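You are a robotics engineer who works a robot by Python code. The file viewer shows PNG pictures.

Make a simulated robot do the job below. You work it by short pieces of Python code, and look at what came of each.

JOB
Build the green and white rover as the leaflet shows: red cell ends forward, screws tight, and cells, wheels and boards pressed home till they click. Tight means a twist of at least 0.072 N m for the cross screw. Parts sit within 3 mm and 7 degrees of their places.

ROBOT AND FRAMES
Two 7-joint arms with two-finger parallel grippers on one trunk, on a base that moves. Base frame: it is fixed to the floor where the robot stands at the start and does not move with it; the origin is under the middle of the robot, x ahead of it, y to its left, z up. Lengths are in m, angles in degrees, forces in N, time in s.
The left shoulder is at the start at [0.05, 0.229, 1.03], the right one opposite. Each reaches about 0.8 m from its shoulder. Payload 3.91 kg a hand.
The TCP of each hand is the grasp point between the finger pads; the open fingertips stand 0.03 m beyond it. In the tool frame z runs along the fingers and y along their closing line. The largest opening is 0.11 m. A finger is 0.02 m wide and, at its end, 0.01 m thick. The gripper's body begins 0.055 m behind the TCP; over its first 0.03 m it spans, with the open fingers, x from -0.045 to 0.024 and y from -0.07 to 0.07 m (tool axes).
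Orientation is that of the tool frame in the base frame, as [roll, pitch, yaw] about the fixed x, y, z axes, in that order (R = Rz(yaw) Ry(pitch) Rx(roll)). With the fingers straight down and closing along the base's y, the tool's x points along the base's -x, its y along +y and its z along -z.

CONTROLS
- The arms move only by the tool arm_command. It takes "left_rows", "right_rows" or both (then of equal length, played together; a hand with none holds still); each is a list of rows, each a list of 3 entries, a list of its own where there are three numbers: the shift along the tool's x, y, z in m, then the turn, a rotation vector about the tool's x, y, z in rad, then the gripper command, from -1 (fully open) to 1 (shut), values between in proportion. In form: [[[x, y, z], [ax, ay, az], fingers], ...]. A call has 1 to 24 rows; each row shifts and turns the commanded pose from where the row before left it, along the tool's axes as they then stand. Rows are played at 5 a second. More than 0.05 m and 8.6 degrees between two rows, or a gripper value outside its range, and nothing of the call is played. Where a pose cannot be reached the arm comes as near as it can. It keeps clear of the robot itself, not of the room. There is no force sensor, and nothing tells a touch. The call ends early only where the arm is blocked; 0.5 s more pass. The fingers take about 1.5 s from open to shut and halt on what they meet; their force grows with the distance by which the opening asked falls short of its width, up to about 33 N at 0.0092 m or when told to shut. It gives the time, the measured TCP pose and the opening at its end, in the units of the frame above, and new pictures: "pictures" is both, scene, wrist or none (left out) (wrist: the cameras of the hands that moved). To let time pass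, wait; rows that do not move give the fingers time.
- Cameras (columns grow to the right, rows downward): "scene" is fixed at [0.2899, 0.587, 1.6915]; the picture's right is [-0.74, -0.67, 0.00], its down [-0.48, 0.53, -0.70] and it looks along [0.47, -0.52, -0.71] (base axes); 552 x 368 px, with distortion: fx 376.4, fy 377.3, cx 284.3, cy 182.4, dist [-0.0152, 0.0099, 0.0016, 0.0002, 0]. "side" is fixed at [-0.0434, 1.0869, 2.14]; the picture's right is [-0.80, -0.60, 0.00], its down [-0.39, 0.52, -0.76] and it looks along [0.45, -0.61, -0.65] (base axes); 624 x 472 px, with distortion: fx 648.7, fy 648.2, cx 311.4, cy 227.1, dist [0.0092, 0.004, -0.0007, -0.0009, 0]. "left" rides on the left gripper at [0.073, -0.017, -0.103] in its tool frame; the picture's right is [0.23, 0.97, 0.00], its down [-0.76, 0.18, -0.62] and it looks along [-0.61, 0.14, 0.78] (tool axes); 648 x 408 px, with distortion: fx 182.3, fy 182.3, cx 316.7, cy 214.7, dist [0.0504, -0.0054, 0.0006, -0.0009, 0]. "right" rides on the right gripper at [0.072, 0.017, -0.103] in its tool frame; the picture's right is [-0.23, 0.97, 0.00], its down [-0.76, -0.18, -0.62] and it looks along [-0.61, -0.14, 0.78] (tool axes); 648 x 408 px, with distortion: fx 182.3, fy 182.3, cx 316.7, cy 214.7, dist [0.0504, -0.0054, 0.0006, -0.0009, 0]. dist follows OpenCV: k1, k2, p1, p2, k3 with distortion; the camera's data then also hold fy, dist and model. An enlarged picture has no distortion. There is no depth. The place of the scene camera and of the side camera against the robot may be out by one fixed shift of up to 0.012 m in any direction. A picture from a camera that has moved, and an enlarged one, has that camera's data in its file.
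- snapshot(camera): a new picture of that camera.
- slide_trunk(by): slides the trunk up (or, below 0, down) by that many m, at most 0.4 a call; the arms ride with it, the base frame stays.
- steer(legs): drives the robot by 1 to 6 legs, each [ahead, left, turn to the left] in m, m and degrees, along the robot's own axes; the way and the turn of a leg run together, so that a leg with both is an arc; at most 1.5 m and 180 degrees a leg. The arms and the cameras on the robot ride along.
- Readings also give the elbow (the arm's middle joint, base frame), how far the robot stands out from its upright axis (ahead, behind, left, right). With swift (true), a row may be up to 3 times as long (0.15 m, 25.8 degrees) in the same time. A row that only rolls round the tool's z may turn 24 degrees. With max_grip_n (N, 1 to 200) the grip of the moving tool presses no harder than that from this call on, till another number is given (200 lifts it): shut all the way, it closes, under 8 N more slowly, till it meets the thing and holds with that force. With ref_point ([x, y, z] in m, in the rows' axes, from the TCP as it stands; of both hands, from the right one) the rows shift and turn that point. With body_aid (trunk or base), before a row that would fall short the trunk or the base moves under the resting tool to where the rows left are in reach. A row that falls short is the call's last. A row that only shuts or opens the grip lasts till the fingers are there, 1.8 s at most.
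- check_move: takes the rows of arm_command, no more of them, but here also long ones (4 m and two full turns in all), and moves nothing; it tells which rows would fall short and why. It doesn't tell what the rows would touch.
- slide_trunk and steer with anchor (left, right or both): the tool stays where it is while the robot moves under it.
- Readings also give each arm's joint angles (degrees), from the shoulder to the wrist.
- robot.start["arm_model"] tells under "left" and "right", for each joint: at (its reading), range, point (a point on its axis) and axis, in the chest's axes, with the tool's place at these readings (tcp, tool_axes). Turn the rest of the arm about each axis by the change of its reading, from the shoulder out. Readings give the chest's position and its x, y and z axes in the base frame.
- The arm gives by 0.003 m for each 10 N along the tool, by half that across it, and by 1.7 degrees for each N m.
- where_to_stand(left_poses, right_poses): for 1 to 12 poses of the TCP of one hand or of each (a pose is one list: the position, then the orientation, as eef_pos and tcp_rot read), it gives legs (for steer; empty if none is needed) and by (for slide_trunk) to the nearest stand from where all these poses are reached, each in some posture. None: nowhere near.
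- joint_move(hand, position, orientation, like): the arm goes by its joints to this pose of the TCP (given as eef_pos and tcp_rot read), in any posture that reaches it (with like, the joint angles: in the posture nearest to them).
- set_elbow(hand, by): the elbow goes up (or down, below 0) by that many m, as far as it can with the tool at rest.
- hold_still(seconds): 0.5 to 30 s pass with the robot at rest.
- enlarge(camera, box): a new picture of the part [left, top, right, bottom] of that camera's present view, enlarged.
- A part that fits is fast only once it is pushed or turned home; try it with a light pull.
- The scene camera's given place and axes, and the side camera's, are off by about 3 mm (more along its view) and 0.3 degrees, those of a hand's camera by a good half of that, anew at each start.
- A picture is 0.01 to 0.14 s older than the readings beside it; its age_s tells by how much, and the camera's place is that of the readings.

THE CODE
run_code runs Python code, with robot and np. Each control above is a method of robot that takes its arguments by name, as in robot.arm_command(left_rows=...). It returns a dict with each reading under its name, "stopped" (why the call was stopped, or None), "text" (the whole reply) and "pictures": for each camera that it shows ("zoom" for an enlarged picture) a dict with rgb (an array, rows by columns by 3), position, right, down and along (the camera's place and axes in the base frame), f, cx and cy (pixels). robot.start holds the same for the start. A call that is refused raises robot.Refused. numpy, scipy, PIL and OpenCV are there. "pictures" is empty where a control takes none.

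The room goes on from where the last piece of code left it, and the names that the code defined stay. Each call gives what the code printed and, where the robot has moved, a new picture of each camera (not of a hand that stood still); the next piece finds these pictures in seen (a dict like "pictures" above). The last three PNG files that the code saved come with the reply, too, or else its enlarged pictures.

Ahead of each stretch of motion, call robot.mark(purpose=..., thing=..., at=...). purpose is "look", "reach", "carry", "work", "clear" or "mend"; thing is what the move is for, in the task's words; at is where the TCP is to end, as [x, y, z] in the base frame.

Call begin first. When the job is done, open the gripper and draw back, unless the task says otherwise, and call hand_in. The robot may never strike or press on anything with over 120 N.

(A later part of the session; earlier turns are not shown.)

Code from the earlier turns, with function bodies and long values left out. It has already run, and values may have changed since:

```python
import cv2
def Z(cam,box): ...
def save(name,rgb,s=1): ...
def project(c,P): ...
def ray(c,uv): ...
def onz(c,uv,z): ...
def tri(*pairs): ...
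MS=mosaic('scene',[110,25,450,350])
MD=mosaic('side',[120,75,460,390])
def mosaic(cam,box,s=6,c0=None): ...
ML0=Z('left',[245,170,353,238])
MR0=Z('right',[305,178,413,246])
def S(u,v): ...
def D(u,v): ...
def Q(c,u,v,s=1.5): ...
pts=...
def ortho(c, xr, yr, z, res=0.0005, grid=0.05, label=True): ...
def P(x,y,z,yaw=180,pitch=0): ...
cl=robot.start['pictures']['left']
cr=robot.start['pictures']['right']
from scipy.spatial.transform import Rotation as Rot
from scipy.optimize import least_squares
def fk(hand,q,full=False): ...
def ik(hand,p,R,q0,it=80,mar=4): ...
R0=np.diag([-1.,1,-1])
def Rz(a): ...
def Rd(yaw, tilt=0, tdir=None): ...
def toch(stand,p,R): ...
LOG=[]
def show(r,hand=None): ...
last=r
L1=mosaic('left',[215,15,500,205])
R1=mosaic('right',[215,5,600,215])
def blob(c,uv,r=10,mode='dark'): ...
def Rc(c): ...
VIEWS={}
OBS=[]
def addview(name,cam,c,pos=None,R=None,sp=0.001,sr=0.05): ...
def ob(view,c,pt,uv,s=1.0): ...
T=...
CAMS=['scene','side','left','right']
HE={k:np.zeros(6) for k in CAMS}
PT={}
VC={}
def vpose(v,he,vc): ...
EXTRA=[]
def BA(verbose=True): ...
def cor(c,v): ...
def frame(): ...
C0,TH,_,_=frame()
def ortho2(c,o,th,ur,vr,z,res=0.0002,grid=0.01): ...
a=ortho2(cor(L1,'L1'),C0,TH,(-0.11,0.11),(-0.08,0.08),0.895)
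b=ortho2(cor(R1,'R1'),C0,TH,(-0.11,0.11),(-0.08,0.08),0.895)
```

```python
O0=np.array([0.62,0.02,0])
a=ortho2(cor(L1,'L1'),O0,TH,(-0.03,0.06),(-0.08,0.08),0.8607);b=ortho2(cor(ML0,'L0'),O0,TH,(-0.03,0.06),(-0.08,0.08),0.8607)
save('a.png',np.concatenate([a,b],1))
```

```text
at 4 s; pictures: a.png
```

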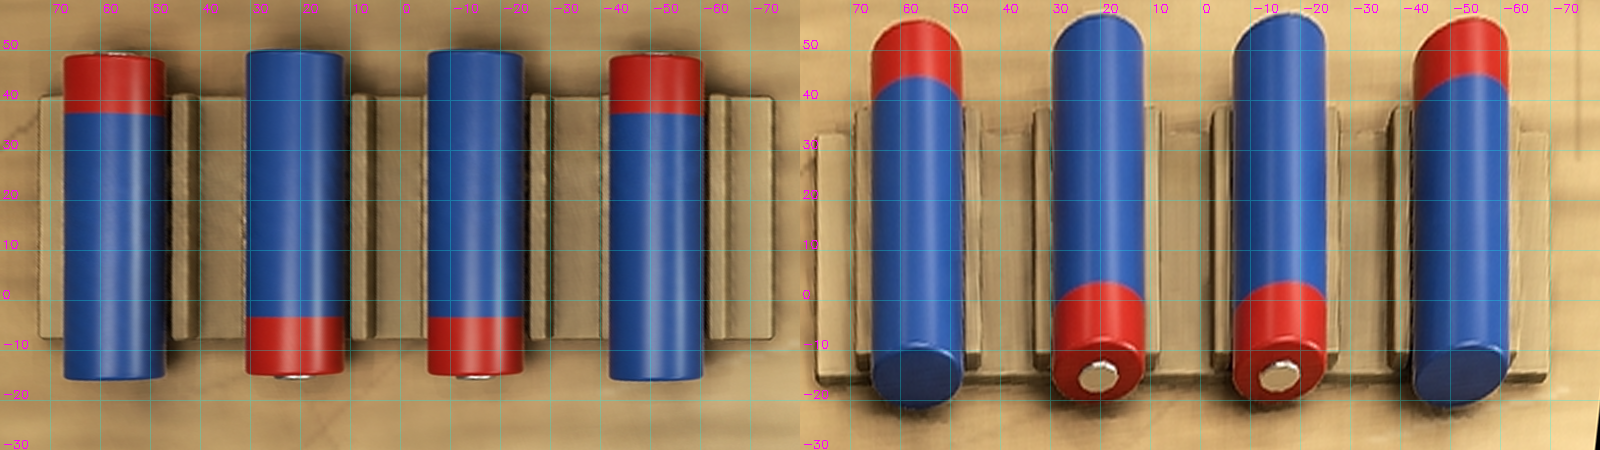

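```python
from scipy.ndimage import gaussian_filter1d
CMD={}; GW={'left':0.11,'right':0.11}; LAST={'r':last}
def rotof(r,h): return Rot.from_euler('xyz',r[h+'_tcp_rot'],degrees=True).as_matrix()
def fkw(r,h):
    p,R=fk(h,r[h+'_joint angles']);A=np.array(r['chest axes']).T
    return np.array(r['chest position'])+A@p,A@R
CAMOFF={'left':np.array([0.073,-0.017,-0.103]),'right':np.array([0.072,0.017,-0.103])}
def resync(h,r=None):
    r=r or LAST['r']; R=rotof(r,h)
    CMD[h]=((np.array(r[h+'_eef_pos'])+fkw(r,h)[0])/2,R)
for h in('left','right'): resync(h)
CMD['left']=(np.array([0.7149,-0.1285,1.2107]),CMD['left'][1]);CMD['right']=(np.array([0.6972,-0.4585,1.2907]),CMD['right'][1])
def W(p=None,R=None,w=None,v=0.18,om=38,t=0): return dict(p=p,R=R,w=w,v=v,om=om,t=t)
def plan(h,wps,sm=0.12):
    p,R=CMD[h];w=GW[h];dt=0.01;Ps=[p];Qs=[Rot.from_matrix(R).as_quat()];Ws=[w]
    for k in wps:
        p2=p if k['p'] is None else np.array(k['p'],float);R2=R if k['R'] is None else k['R'];w2=w if k['w'] is None else k['w']
        rv=Rot.from_matrix(R.T@R2).as_rotvec()
        Tm=max(np.linalg.norm(p2-p)/k['v'],np.degrees(np.linalg.norm(rv))/k['om'],k['t'],dt); n=int(np.ceil(Tm/dt))
        s=np.arange(1,n+1)/n
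        Ps+=list(p+np.outer(s,p2-p));Ws+=list(w+s*(w2-w))
        for q in (Rot.from_matrix(R)*Rot.from_rotvec(np.outer(s,rv))).as_quat(): Qs.append(q if q@Qs[-1]>0 else -q)
        p,R,w=p2,R2,w2
    A=np.c_[np.array(Ps),np.array(Qs),np.array(Ws)]
    if sm>0:
        pad=int(1.5*sm/dt); A0=A.copy();A=np.r_[np.repeat(A[:1],pad,0),A,np.repeat(A[-1:],pad,0)]
        A=gaussian_filter1d(A,sm/dt,axis=0,mode='nearest',truncate=1.5);A[-1]=A0[-1]
    n=max(1,int(np.ceil((len(A)-1)*dt/0.2-1e-6)))
    idx=np.round(np.arange(1,n+1)/n*(len(A)-1)).astype(int)
    return [(A[i,:3],Rot.from_quat(A[i,3:7]).as_matrix(),A[i,7]) for i in idx]
def torows(h,poses,start=None):
    p,R=start or CMD[h];rows=[]
    for p2,R2,w in poses:
        rows.append([(R.T@(p2-p)).tolist(),Rot.from_matrix(R.T@R2).as_rotvec().tolist(),float(np.clip(1-2*w/0.11,-1,1))]);p,R=p2,R2
    return rows
def play(poses,quiet=False,**kw):
    n=max(len(v) for v in poses.values())
    for h in poses: poses[h]=poses[h]+[poses[h][-1]]*(n-len(poses[h]))
    nc=int(np.ceil(n/24)); cut=np.round(np.linspace(0,n,nc+1)).astype(int)
    for a,b in zip(cut[:-1],cut[1:]):
        r=robot.arm_command(**{h+'_rows':torows(h,v[a:b]) for h,v in poses.items()},pictures='wrist',**kw)
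        LAST['r']=r
        for h,v in poses.items():
            CMD[h]=v[b-1][:2];GW[h]=v[b-1][2]
            p,R=CMD[h];e1=np.array(r[h+'_eef_pos'])-p;e2=fkw(r,h)[0]-p
            e3=r['pictures'][h]['position']-R@CAMOFF[h]-p if h in r['pictures'] else np.full(3,np.nan)
            er=np.degrees(Rot.from_matrix(rotof(r,h)@R.T).as_rotvec())
            LOG.append(dict(h=h,p=p,R=R,e1=e1,e2=e2,e3=e3,er=er,r={k:x for k,x in r.items() if k not in('pictures','text')}))
            if not quiet: print(h[0],'n=%d t=%.0f'%(b-a,r['t']),'cmd',p.round(4),'err',(e1*1e3).round(1),(e2*1e3).round(1),(e3*1e3).round(1),'rot',er.round(2),'w=%.1f'%(r[h+'_width']*1e3),np.round(r[h+'_joint angles']).astype(int).tolist())
        if r['stopped']: print('STOPPED',r['stopped']); raise RuntimeError('stopped')
    return r
def chk(h,poses):
    step=max(1,int(np.ceil(len(poses)/24))); ps=poses[step-1::step]
    if ps[-1] is not poses[-1]: ps=ps[:23]+[poses[-1]]
    return robot.check_move(**{h+'_rows':torows(h,ps)})['text']
def go(h,wps,sm=0.12,check=True,**kw):
    ps=plan(h,wps,sm)
    if check:
        t=chk(h,ps)
        if not t.startswith('every row'): print(t); raise RuntimeError('not in reach')
    return play({h:ps},**kw)
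def grip(h,w,n=1,**kw):
    p,R=CMD[h]; return play({h:[(p,R,w)]*n},**kw)
def UV(u,v,z,o=None,th=None):
    o=C0 if o is None else o; th=TH if th is None else th
    d=Rz(th)@np.array([u,v,0]); return np.array([o[0]+d[0],o[1]+d[1],z])
CELL=[UV(0.017,v,0.8607,O0) for v in(-0.0513,-0.015,0.021,0.057)]
print(CELL)
p=CELL[0]+[0,0,0.075]
robot.mark(purpose="reach",thing="cell",at=(CELL[0]+[0,0,0.0275]).tolist())
r=go('left',[W(p+[0,0,0.05],Rd(TH),0.03),W(p,v=0.12)])
```

```text
[array([ 0.6424, -0.0292,  0.8607]), array([0.6385, 0.0069, 0.8607]), array([0.6346, 0.0427, 0.8607]), array([0.6307, 0.0785, 0.8607])]
l n=12 t=7 cmd [ 0.6424 -0.0292  0.9357] err [-2.5  1.3 -0.3] [-1.6  0.1  0.2] [-0.9 -0.6 -1.8] rot [-0.08 -0.21 -0.2 ] w=30.6 [107, 50, -105, 130, -83, 82, -96]
at 7 s; pictures: scene, left, side
```

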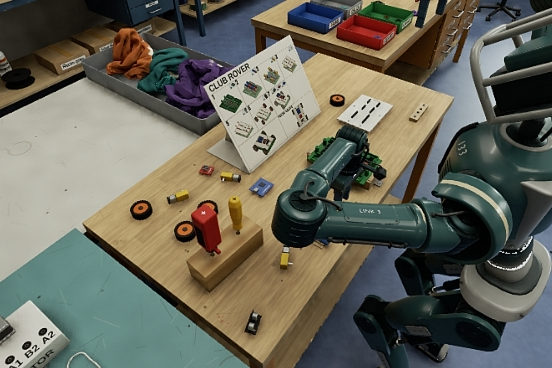

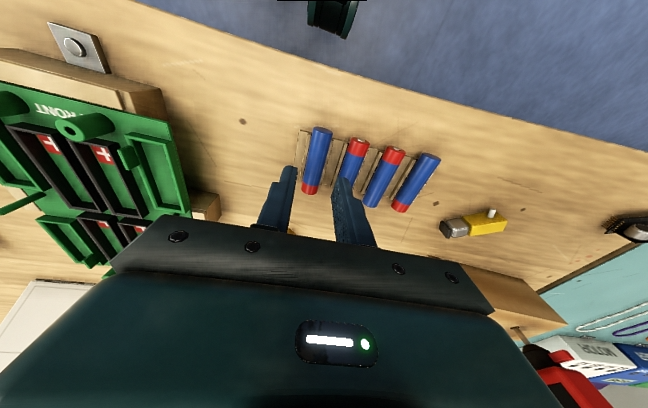

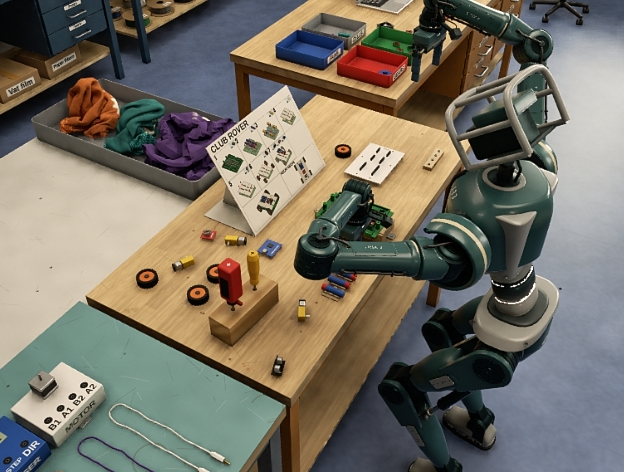

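```python
def ZZ(cam,box,name=None,s=1.5):
    z=Z(cam,box)
    if name: save(name,z['rgb'],s)
    return z
L2=mosaic('left',[200,95,460,240]); save('a.png',L2['rgb'])
print(Rc(L2).T@rotof(LAST['r'],'left'), Rc(L1).T@rotof(last,'left'))
```

```text
[[ 0.2299  0.9732 -0.0004]
 [-0.7606  0.1794 -0.624 ]
 [-0.6072  0.1437  0.7815]] [[ 0.2251  0.9743 -0.0009]
 [-0.762   0.1754 -0.6234]
 [-0.6073  0.141   0.7819]]
at 7 s; pictures: a.png
```

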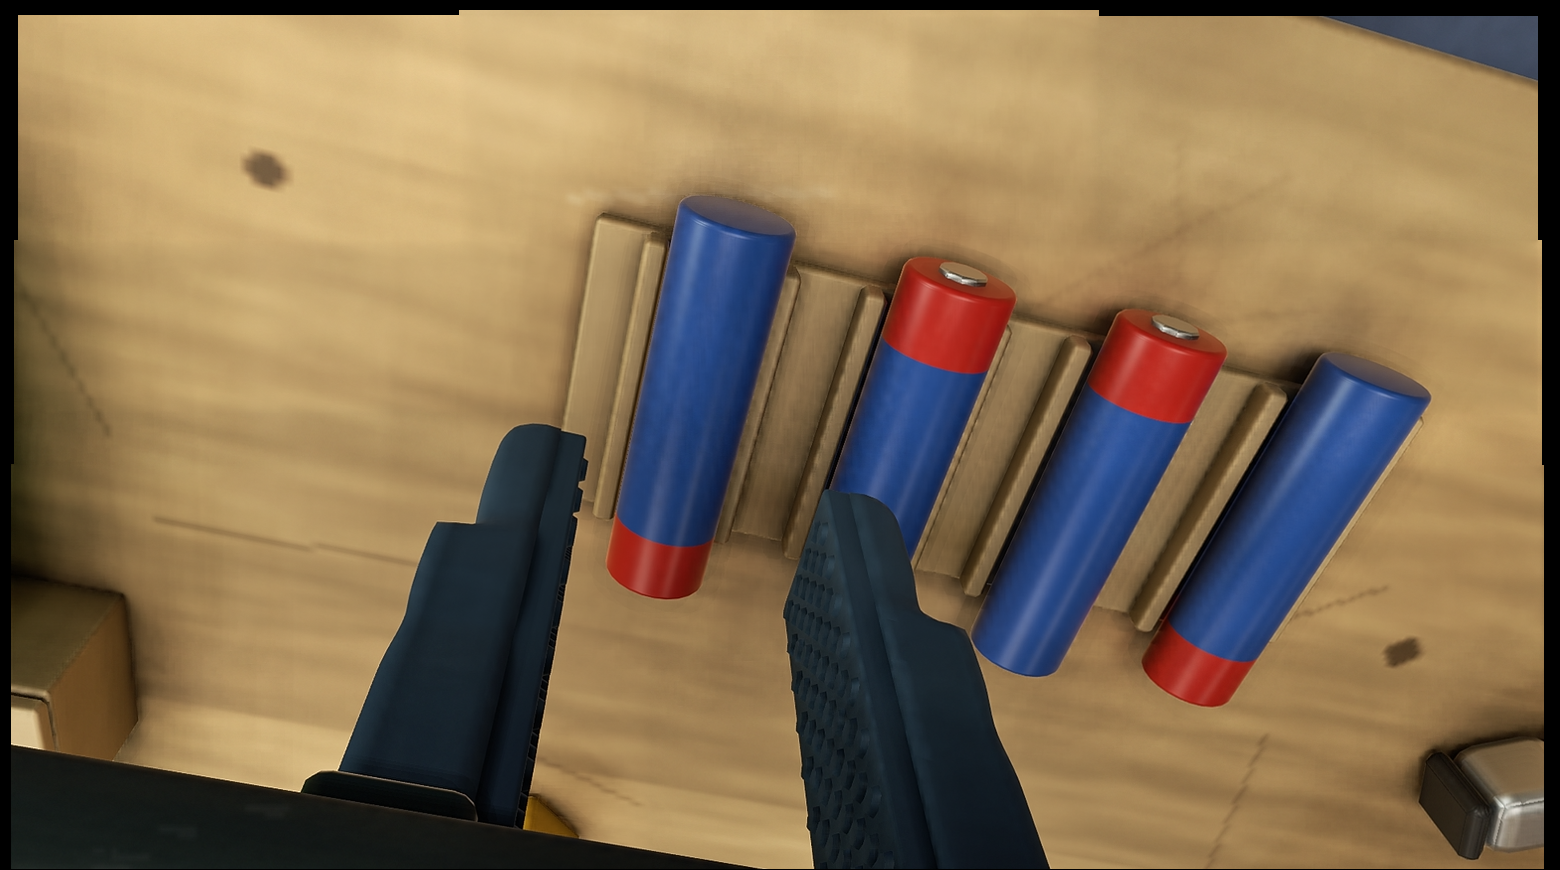

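```python
def orth(M): U,_,Vt=np.linalg.svd(M); return U@Vt
RCT={'left':orth(R0.T@Rc(cl)),'right':orth(R0.T@Rc(cr))}
print(RCT)
def toolcam(h,c,he=None):
    he=HE[h] if he is None else he
    R=RCT[h]@Rot.from_rotvec(he[3:]).as_matrix();d=dict(c);d.update(position=CAMOFF[h]+RCT[h]@he[:3],right=R[:,0],down=R[:,1],along=R[:,2]);return d
for he in (np.zeros(6),HE['left']):
  for c,uv in [(L2,(586,436)),(L2,(823,490)),(L2,(784,610)),(L1,(180,847)),(L1,(180,985)),(L1,(1009,1030))]:
    print(onz(toolcam('left',c,he),uv,0.03)*1e3)
  print()
def est(h,k=-1):
    l=[x for x in LOG if x['h']==h][k]; e=np.nanmean([l['e1'],l['e2'],l['e3']],0); return l['p']+e,l['R']
p,R=est('left'); addview('L2','left',L2,pos=p+R@CAMOFF['left'],sp=0.0006)
for n,uv,r_ in [('dot2',(265,168),30),('dot',(1402,652),26)]: ob('L2',L2,n,blob(L2,uv,r_),1)
ob('L2',L2,'nub2',(964,271),2);ob('L2',L2,'nub3',(1176,324),2)
L2b=Z('left',[25,10,133,78]);L2c=Z('left',[25,100,133,168]);save('a.png',np.concatenate([L2b['rgb'][:400,:640],L2c['rgb'][:400,:640]],1))
```

```text
{'left': array([[ 0.2283, -0.7614, -0.6068],
       [ 0.9736,  0.1787,  0.1421],
       [ 0.0002, -0.6232,  0.782 ]]), 'right': array([[-0.2276, -0.7617, -0.6066],
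       [ 0.9737, -0.1778, -0.1422],
       [ 0.0005, -0.623 ,  0.7822]])}
[ 11.7492 -17.7901  30.    ]
[11.4183 14.2304 30.    ]
[-8.0231 14.3792 30.    ]
[ 11.7695 -57.3766  30.    ]
[ -7.7006 -57.5723  30.    ]
[11.4242 54.1452 30.    ]

[ 12.7752 -16.727   30.    ]
[12.5354 15.2261 30.    ]
[-6.8341 15.4211 30.    ]
[ 12.6841 -56.2208  30.    ]
[ -6.7109 -56.3427  30.    ]
[12.6535 55.0642 30.    ]
at 7 s; pictures: a.png
```

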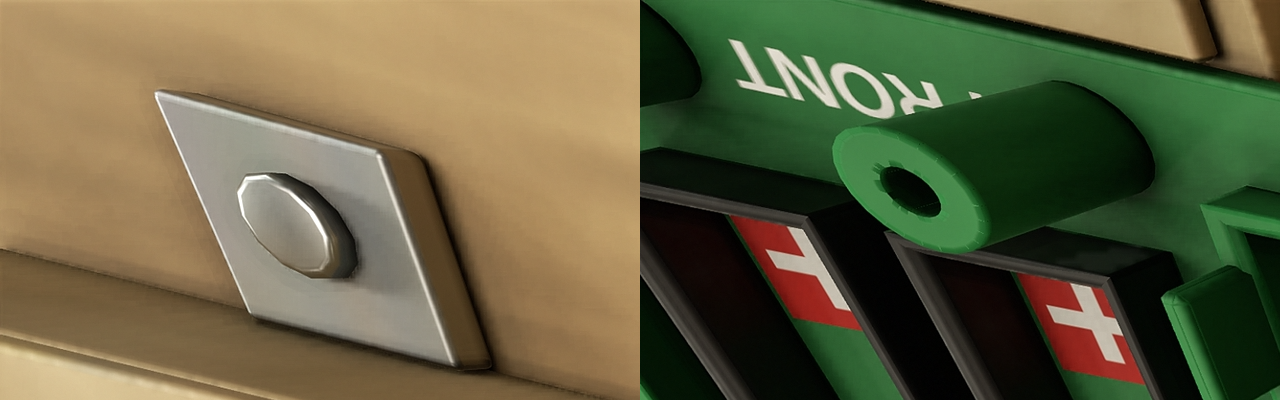

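```python
ob('L2',L2b,'bolt',(291,222),4);ob('L2',L2c,'postFP',(910-640,191),3);ob('L2',L2c,'plusFP',(1095-640,320),4);ob('L2',L2c,'plusFM',(812-640,264),5)
def fingL(P,H):
    q=np.array([onz(toolcam('left',c,H['left']),uv,0.03) for c,uv in [(L2,(586,436)),(L2,(823,490)),(L2,(784,610)),(L1,(180,847)),(L1,(180,985)),(L1,(1009,1030))]])
    return [((q[1,0]+q[2,0]+q[3,0]+q[4,0])/4)/0.0003,((q[0,1]+q[1,1]+q[3,1]+q[5,1])/4)/0.00015,((q[5,1]-q[3,1])-(q[1,1]-q[0,1])-0.0793)/0.0003]
EXTRA.append(fingL); BA()
C0,TH,_,_=frame(); print(frame(),PT['dot'],PT['nub2'],PT['nub3'])
c2=cor(L2,'L2')
a=ortho2(c2,O0,TH,(-0.03,0.06),(-0.08,0.08),PT['nub2'][2]);b=ortho2(cor(L1,'L1'),O0,TH,(-0.03,0.06),(-0.08,0.08),PT['nub2'][2])
save('a.png',np.concatenate([a,b],1))
```

```text
rms 0.49 bad [('R0', 'dot2', [-5.3, 3.3])]
scene [-6.2  4.   3.2] [-0.17  0.07  0.1 ]
side [-4.7  3.4  2.2] [-0.03  0.25  0.25]
left [0.9 2.  1.5] [ 0.16  0.17 -0.07]
right [-0.3  1.7  0.3] [-0.13 -0.05  0.02]
L0 [-0.6  0.1 -0.1] [0.   0.01 0.  ]
R0 [ 0.9 -0.8  0.3] [-0.02 -0.02 -0.01]
L1 [-0.7 -0.   0.6] [0.   0.02 0.06]
R1 [-0.3  0.5  0. ] [0.01 0.01 0.  ]
L2 [ 0.2  0.  -0.2] [-0.   -0.01 -0.04]
(array([ 0.7481, -0.2   ,  0.9093]), np.float64(6.234666227869757), np.float64(0.1784031651015089), np.float64(0.04810055328715441)) [0.6489 0.1318 0.8487] [0.6075 0.0034 0.8626] [0.6036 0.0393 0.8623]
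at 7 s; pictures: a.png
```

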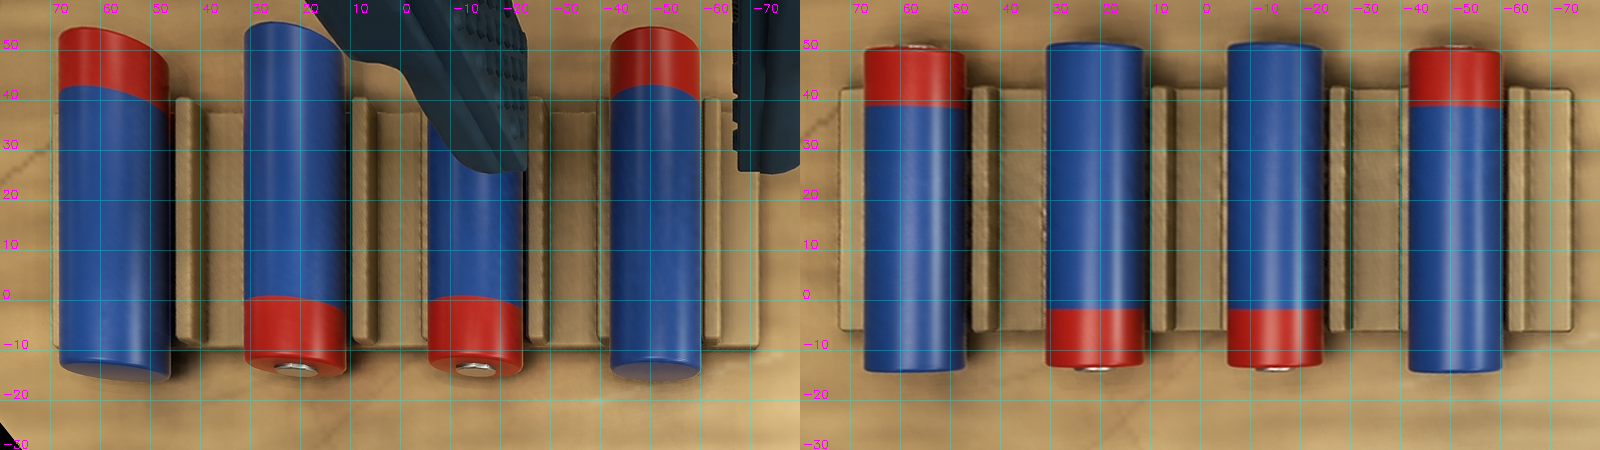

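```python
def rebase(h,e): CMD[h]=(CMD[h][0]+np.array(e),CMD[h][1])
rebase('left',[-0.0015,0.0003,-0.0008])
CELL=[UV(0.0185,v,0.8625,O0) for v in(-0.051,-0.015,0.021,0.057)]
ps=plan('left',[W(CELL[0]+[0,0,0.027],Rd(TH),0.027,v=0.08)])
ps+=[ps[-1]]+[(ps[-1][0],ps[-1][1],0.0)]
r=play({'left':ps})
def tool_view(h,box=(250,110,400,240),name='a.png',s=1.5):
    z=Z(h,list(box)); 
    if name: save(name,z['rgb'],s)
    return z
z=tool_view('left',(215,95,415,225))
```

```text
l n=7 t=9 cmd [ 0.6439 -0.0287  0.8895] err [-0.2  1.4  0.6] [ 0.7 -0.1  1.3] [-0.2 -0.4 -0.6] rot [-0.08 -0.21 -0.23] w=17.1 [101, 49, -109, 129, -91, 77, -95]
at 9 s; pictures: scene, left, side, a.png
```

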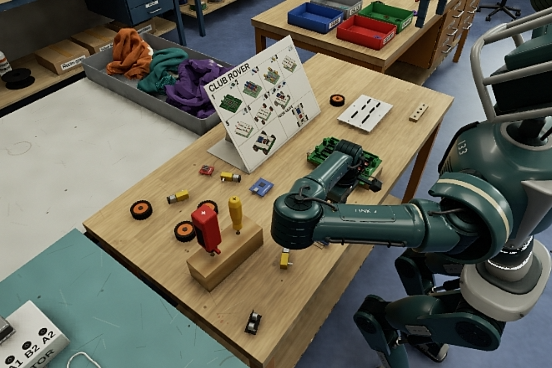

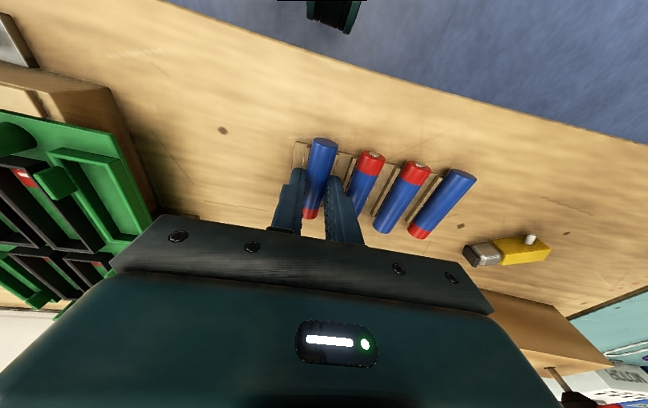

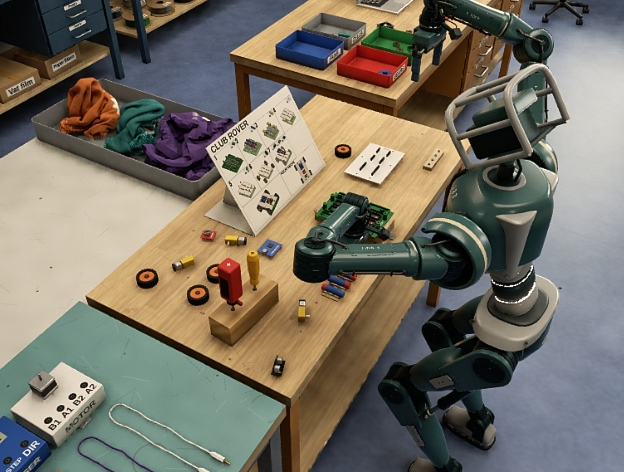

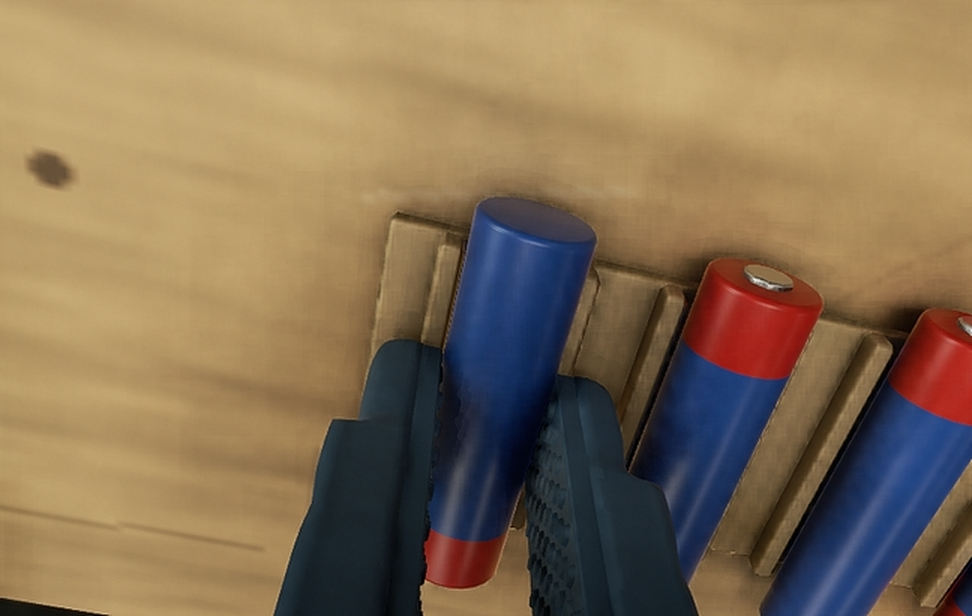

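```python
def camrot(h,c): return np.degrees(Rot.from_matrix(Rc(c)@RCT[h].T@CMD[h][1].T).as_rotvec())
print('camrot',camrot('left',z),'fkrot',np.degrees(Rot.from_matrix(fkw(r,'left')[1]@CMD['left'][1].T).as_rotvec()))
tgt=UV(0.0405,-0.016,0.948)
robot.mark(purpose="carry",thing="cell",at=UV(0.0405,-0.016,0.927).tolist())
p0=CMD['left'][0]
GW['left']=0.0
r=go('left',[W(p0+[0,0,0.025],v=0.1),W((p0+tgt)/2*[1,1,0]+[0,0,0.99],Rd(TH+90),om=41),W(tgt+[0,0,0.01],Rd(TH+180),om=41),W(tgt,v=0.08)],sm=0.1)
L3=mosaic('left',[200,60,440,235]); save('a.png',L3['rgb']); print('camrot',camrot('left',L3))
```

```text
camrot [-0.0787 -0.1463 -0.3324] fkrot [-0.0643 -0.1918 -0.2465]
l n=13 t=12 cmd [ 0.7147 -0.1172  0.9872] err [ 1.5  0.3 -0.2] [ 1.5 -0.   1.1] [0.8 0.2 0.1] rot [-0.1  -0.01 -0.17] w=17.1 [112, 28, -104, 106, -72, 82, -13]
l n=13 t=15 cmd [ 0.7901 -0.2115  0.948 ] err [-0.4  0.   1.5] [ 0.8 -0.7  1. ] [ 0.1 -1.1  0.5] rot [-0.09 -0.11 -0.13] w=17.1 [110, 5, -114, 77, -64, 74, 70]
camrot [-0.1177  0.0014 -0.2171]
at 15 s; pictures: scene, left, side, a.png
```

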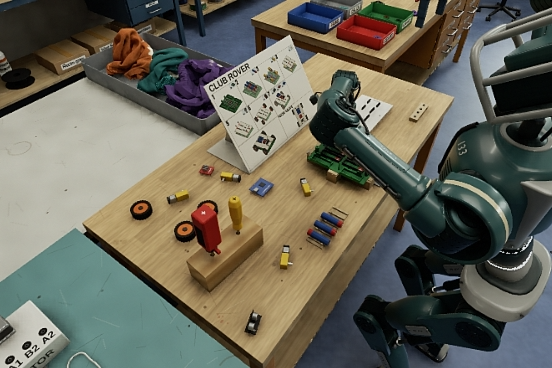

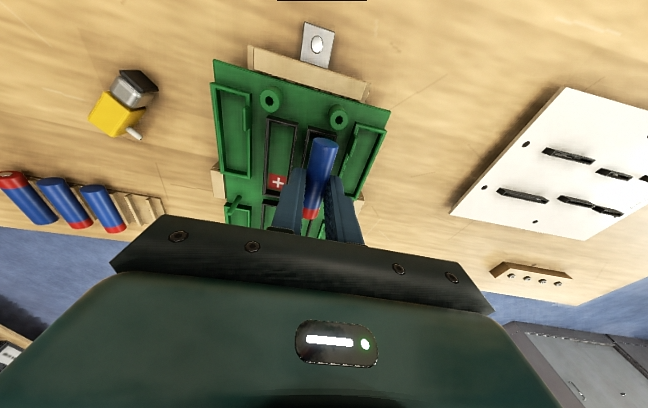

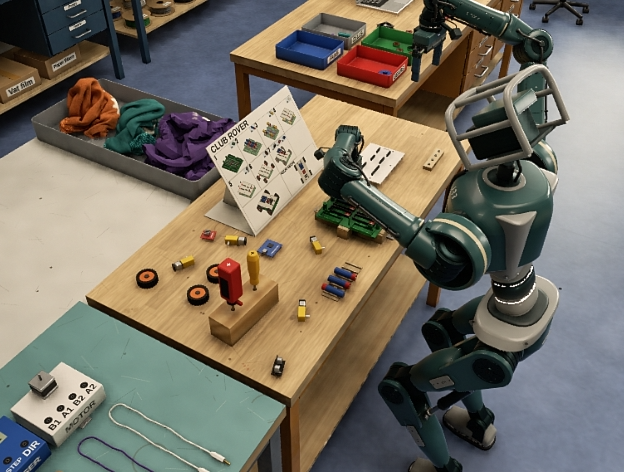

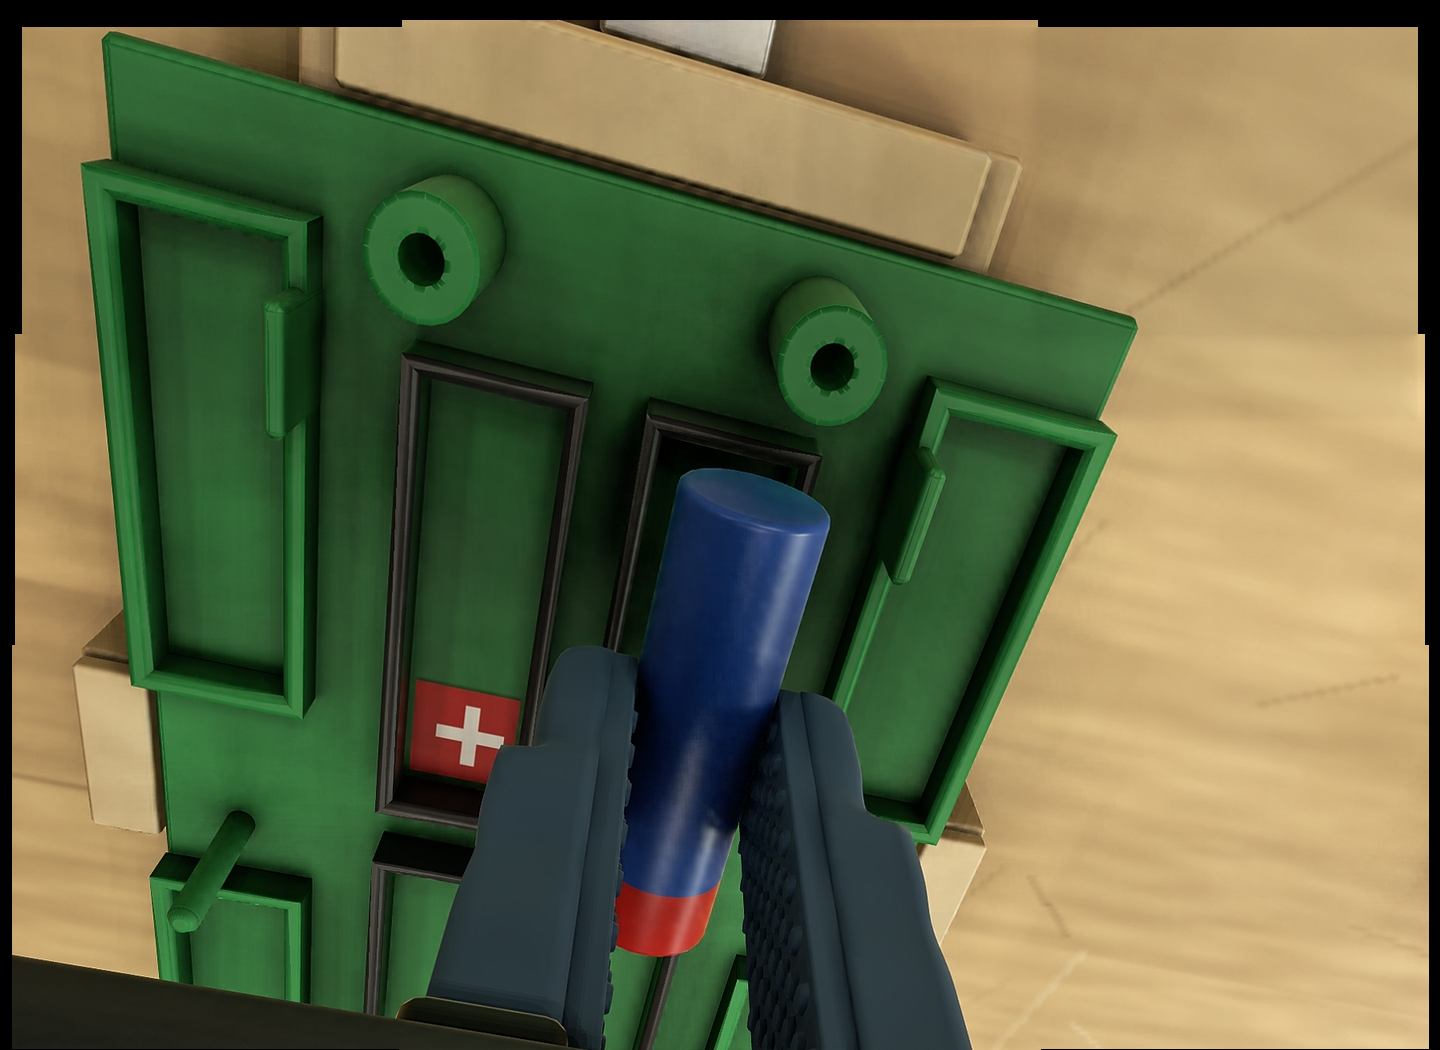

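```python
def rebaseR(h,deg): CMD[h]=(CMD[h][0],Rot.from_rotvec(np.radians(deg)).as_matrix()@CMD[h][1])
def addhand(name,h,c,sp=0.0006):
    p,R=est(h); Rt=orth(Rc(c)@RCT[h].T); addview(name,h,c,pos=p+Rt@CAMOFF[h],sp=sp,sr=0.07)
def tcp_of(v):
    h=VIEWS[v]['cam'];o,R=vpose(v,np.zeros(6),VC[v]);Rt=R@RCT[h].T;return o-Rt@CAMOFF[h],Rt
addhand('L3','left',L3)
ob('L3',L3,'postBP',blob(L3,(421,259),34,'darkg'),1.5);ob('L3',L3,'postBM',blob(L3,(833,366),32,'darkg'),1.5);ob('L3',L3,'plusBP',(469,736),2)
ob('L3',L3,'cBP',(105,36),5);ob('L3',L3,'cBM',(1136,322),5)
L3d=Z('left',[450,170,558,238]);L3e=Z('left',[490,250,598,318])
BA();C0,TH,_,_=frame(); print(frame(),PT['dot'],PT['plusBP'])
pt,Rt=tcp_of('L3');print(pt-CMD['left'][0],np.degrees(Rot.from_matrix(Rt@CMD['left'][1].T).as_rotvec()))
def draw(im,c,P,col=(255,255,0),closed=True,s=1):
    uv=project(c,P)*s; cv2.polylines(im,[np.round(uv*8).astype(np.int32)],closed,col,1,cv2.LINE_AA,3)
def circ(cen,ax,r,n=40):
    ax=np.array(ax,float);ax/=np.linalg.norm(ax);a=np.cross(ax,[0.3,0.5,0.81]);a/=np.linalg.norm(a);b=np.cross(ax,a);t=np.linspace(0,2*np.pi,n,endpoint=False)
    return np.array(cen)+r*(np.outer(np.cos(t),a)+np.outer(np.sin(t),b))
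def rectuv(u,v,du,dv,z): return np.array([UV(u+a*du,v+b*dv,z) for a,b in[(1,1),(1,-1),(-1,-1),(-1,1)]])
im=L3['rgb'].copy();tc=toolcam('left',L3);c3=cor(L3,'L3')
for x in(0.0325,-0.0315,-0.0198): draw(im,tc,circ([x,0,0.027],[1,0,0],0.009))
for v in(-0.016,0.016): draw(im,c3,rectuv(0.0405,v,0.0355,0.012,C0[2]-0.013),(0,255,255))
for v in(-0.0535,0.0535): draw(im,c3,rectuv(0.053,v,0.034,0.0128,C0[2]-0.014),(0,255,255))
save('a.png',im[130:1000,60:1160])
```

```text
rms 0.5 bad [('R0', 'dot2', [-5.2, 3.4])]
scene [-5.7  4.   4.2] [-0.17  0.08  0.1 ]
side [-4.3  3.4  4.5] [-0.03  0.26  0.24]
left [0.9 1.9 1.2] [ 0.16  0.19 -0.06]
right [0.1 1.2 0.3] [-0.12 -0.05  0.03]
L0 [-0.6  0.1 -0.2] [0.   0.01 0.  ]
R0 [ 1.1 -0.8  0.3] [-0.02 -0.03 -0.01]
L1 [-1.   0.2  0.2] [0.   0.03 0.06]
R1 [-0.5  0.7 -0.1] [0.01 0.01 0.  ]
L2 [-0.   0.2 -0.2] [ 0.   -0.   -0.04]
L3 [ 0.4 -0.3  0.2] [-0.01 -0.    0.01]
(array([ 0.7473, -0.1996,  0.9098]), np.float64(6.243393684828723), np.float64(0.17802764861152662), np.float64(0.04802223783776968)) [0.6482 0.1317 0.8493] [ 0.763  -0.1827  0.8882]
[ 0.0005 -0.0009  0.0012] [-0.126  -0.0016 -0.2088]
at 15 s; pictures: a.png
```

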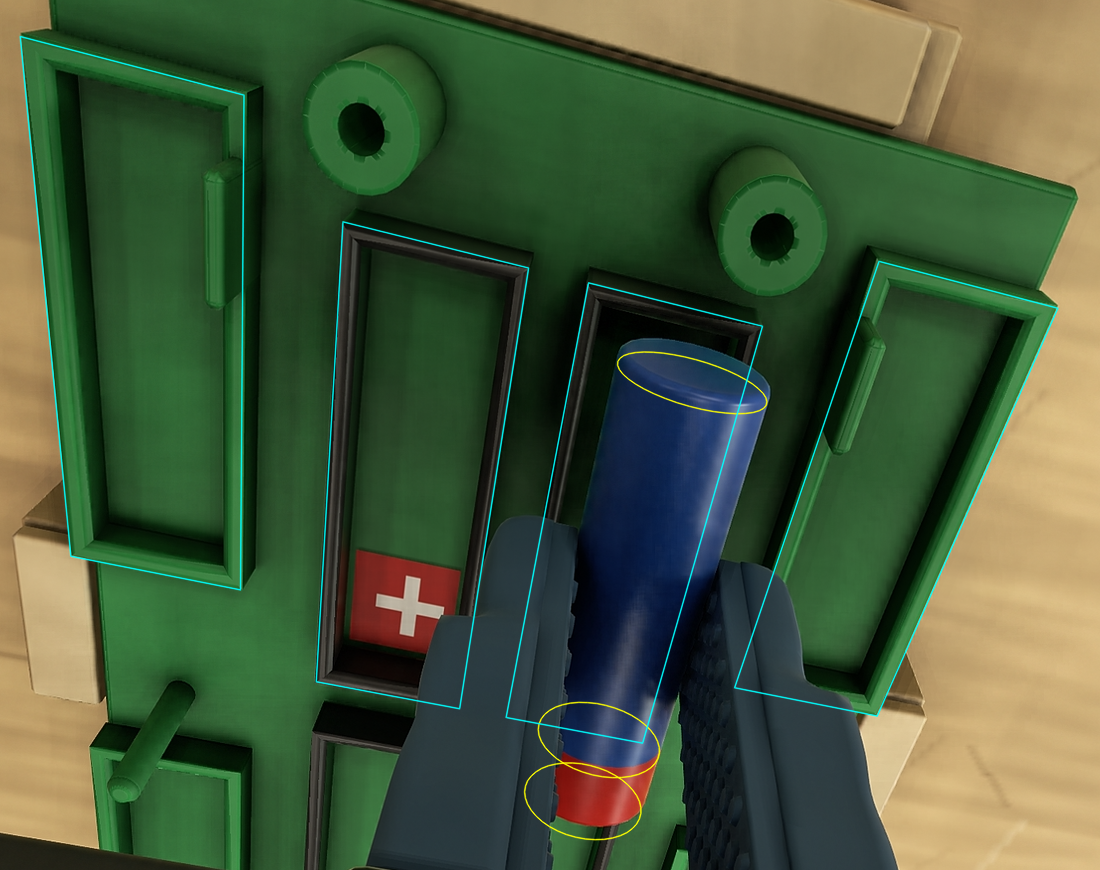

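```python
rebase('left',[0.0005,-0.0006,0.001]);rebaseR('left',[-0.1,-0.06,-0.2])
ZR=C0[2]-0.013
R=Rd(TH+180);tgt=UV(0.0405,-0.016,ZR+0.0295)-R@[0.001,0,0]
r=go('left',[W(tgt+[0,0,0.012],R,v=0.05),W(tgt,v=0.025)],sm=0.08)
def overlay_cell(u,v,name='a.png',box=(235,95,405,235)):
    z=Z('left',list(box));im=z['rgb'].copy();c=handcam('left',z)
    for x in(0.0325,-0.0315): draw(im,c,circ(UV(u+x,v,ZR+0.0002),UV(1,0,0)-UV(0,0,0),0.009))
    draw(im,c,rectuv(u,v,0.0355,0.012,ZR),(0,255,255))
    save(name,im,1.6); return z
def handcam(h,c,p=None):
    Rt=orth(Rc(c)@RCT[h].T); p=est(h)[0] if p is None else p
    t=toolcam(h,c);d=dict(c);d.update(position=p+Rt@t['position'],right=Rt@t['right'],down=Rt@t['down'],along=Rt@t['along']);return d
z=overlay_cell(0.0405,-0.016)
```

```text
l n=5 t=17 cmd [ 0.7883 -0.2112  0.9263] err [ 0.8 -0.2  2.7] [ 0.  -0.8  3.3] [-0.4 -1.8  3.4] rot [ 0.01 -0.1   0.06] w=17.1 [109, 5, -115, 78, -66, 72, 71]
at 17 s; pictures: scene, left, side, a.png
```

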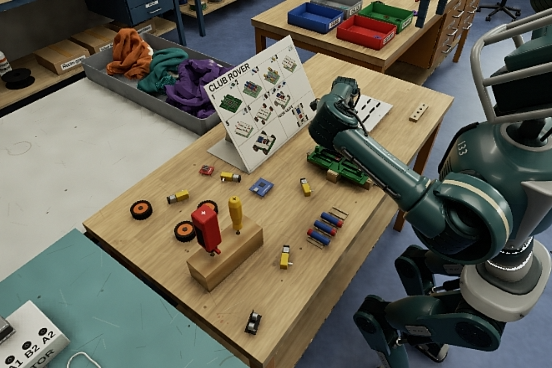

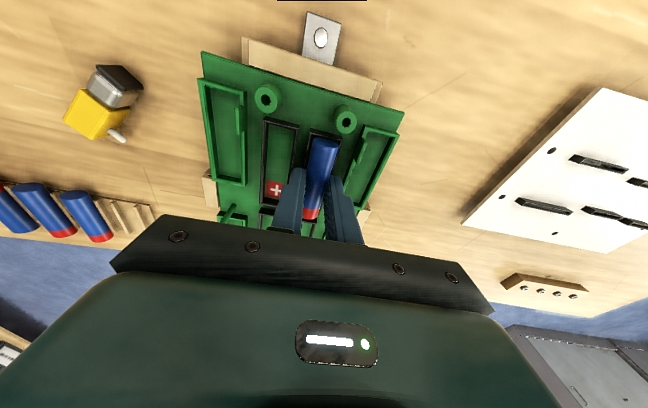

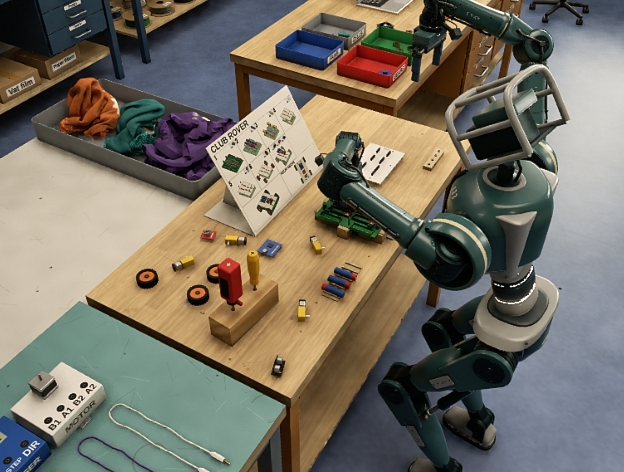

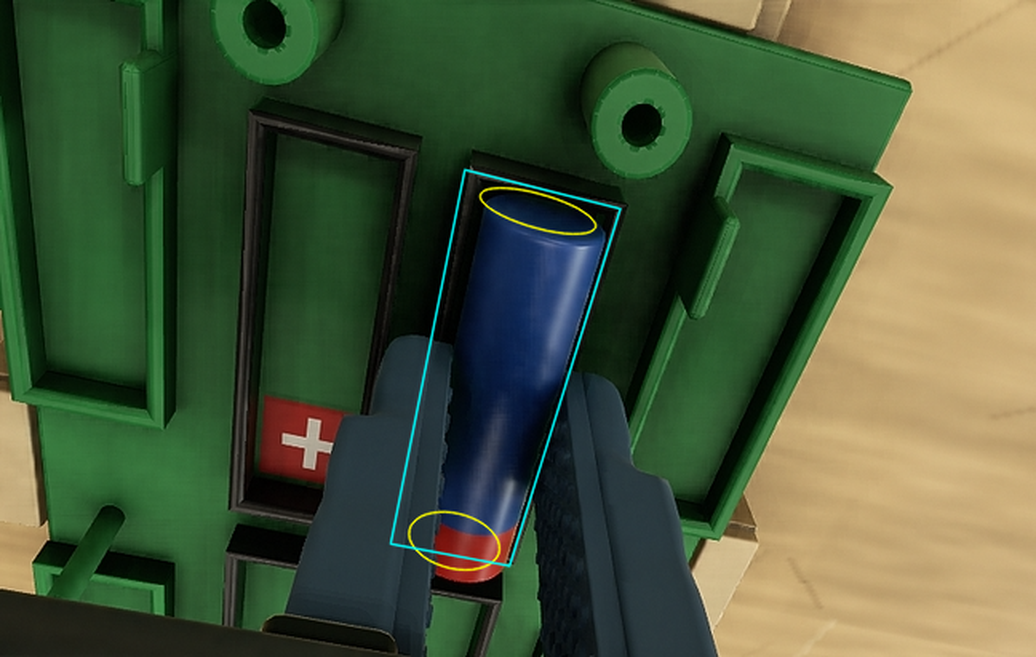

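```python
def locate(h,c,names,p=None,verbose=True):
    cc=handcam(h,c,p);obs=[]
    for n in names:
        P=PT[n];uv=project(cc,P)[0];rr=int(round(np.abs(project(cc,circ(P,[0,0,1],0.0043))-uv).max()))
        if rr<uv[0]<c['rgb'].shape[1]-rr and rr<uv[1]<c['rgb'].shape[0]-rr: obs.append((P,np.array(blob(c,uv,rr,'darkg'))))
    def res(x):
        d=dict(cc);Rr=Rz(x[3]);d.update(position=cc['position']+x[:3],right=Rr@cc['right'],down=Rr@cc['down'],along=Rr@cc['along'])
        return np.r_[np.concatenate([(project(d,P)[0]-uv)/0.5 for P,uv in obs]),x[:3]/0.003,x[3]/0.1]
    s=least_squares(res,np.zeros(4),x_scale=[1e-3]*3+[0.1])
    p=(est(h)[0] if p is None else p)+s.x[:3]
    if verbose: print('locate n=%d'%len(obs),'tcp',p.round(4),'-cmd',((p-CMD[h][0])*1e3).round(1),'res',np.abs(s.fun[:-4]).max().round(1))
    return p
locate('left',z,['postBP','postBM'])
robot.mark(purpose="work",thing="cell",at=UV(0.0405,-0.016,ZR+0.039).tolist())
def rows_to(h,items):
    out=[];save_=(CMD[h],GW[h])
    for it in items:
        if isinstance(it,float): out.append((CMD[h][0],CMD[h][1],it))
        else: out+=plan(h,it,sm=0.06)
        CMD[h]=out[-1][:2];GW[h]=out[-1][2]
    CMD[h],GW[h]=save_;return out
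def seq(h,items,**kw): return play({h:rows_to(h,items)},**kw)
p=UV(0.0405,-0.016,ZR+0.03)
r=seq('left',[[W(CMD['left'][0]+[0,0,0.003],v=0.05)],0.024,[W(p+[0,0,0.019],v=0.06)],0.0,[W(p+[0,0,0.009-0.008],v=0.025)]])
z=Z('left',[235,95,405,235]);save('a.png',z['rgb'],1.6);locate('left',z,['postBP','postBM'])
```

```text
locate n=1 tcp [ 0.7875 -0.2114  0.9294] -cmd [-0.8 -0.1  3.1] res 0.0
l n=12 t=20 cmd [ 0.7893 -0.2111  0.9278] err [ 1.9 -0.6  7.9] [-0.5 -0.9  7.4] [-0.6 -1.1  7.7] rot [-0.07 -0.31  0.26] w=0.0 [109, 5, -115, 78, -66, 73, 71]
locate n=1 tcp [ 0.788  -0.2116  0.9356] -cmd [-1.3 -0.5  7.8] res 0.0
at 20 s; pictures: scene, left, side, a.png
```

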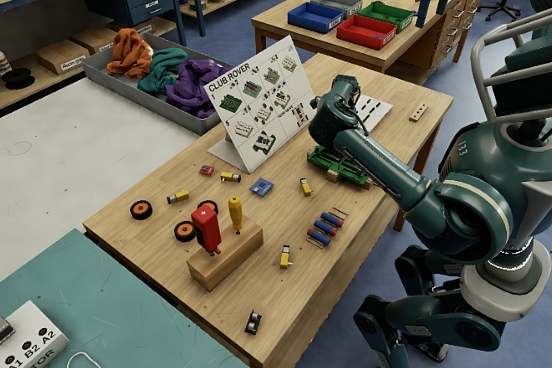

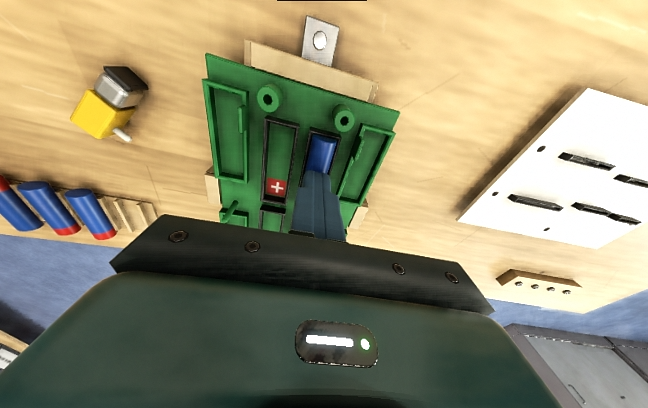

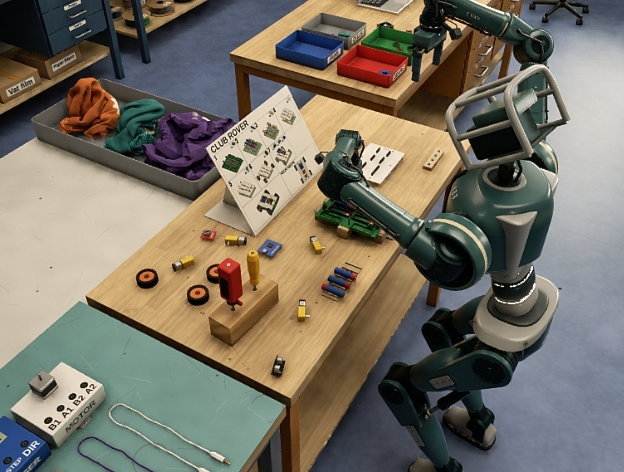

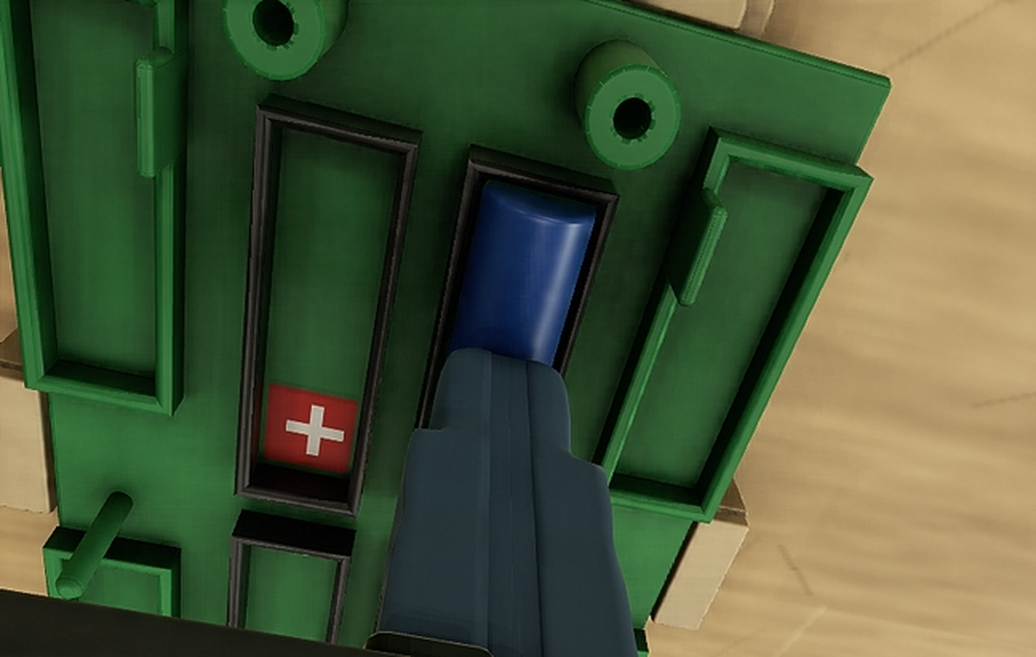

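```python
sh=PT['nub2']-np.array([0.6075,0.0034,0.8626]);print(sh)
CELL=[UV(0.0185,v,0.8625,O0)+sh for v in(-0.051,-0.015,0.021,0.057)]
def fit24(ps,h):
    if len(ps)<=24: return ps
    return ps
def pick_cell(i,yaw):
    robot.mark(purpose="reach",thing="cell",at=(CELL[i]+[0,0,0.027]).tolist())
    p0=CMD['left'][0];g=CELL[i]+[0,0,0.027];R=Rd(yaw)
    ps=plan('left',[W([p0[0],p0[1],0.965],v=0.1),W([g[0]+0.02,g[1]-0.03,0.96],R,0.027),W(g+[0,0,0.035],v=0.14),W(g,v=0.06)],sm=0.1)
    ps+=[(ps[-1][0],ps[-1][1],0.0)]
    r=play({'left':ps})
    return inhand_cell()
def inhand_cell(x0=0.0,z0=0.027):
    z=Z('left',[265,120,373,228]);im=z['rgb'].copy();tc=toolcam('left',z)
    for x in(0.032,-0.032): draw(im,tc,circ([x+x0,0,z0],[1,0,0],0.009))
    save('a.png',im,1.6);return z
z=pick_cell(1,TH+180)
```

```text
[-0.0007  0.0001  0.0005]
l n=16 t=24 cmd [0.6394 0.0072 0.89  ] err [-0.2  1.9  0.5] [ 0.8 -0.5  0.1] [ 1.3 -0.3  0.9] rot [0.1  0.01 0.16] w=17.2 [115, 53, -125, 131, -88, 70, 80]
at 24 s; pictures: scene, left, side, a.png
```

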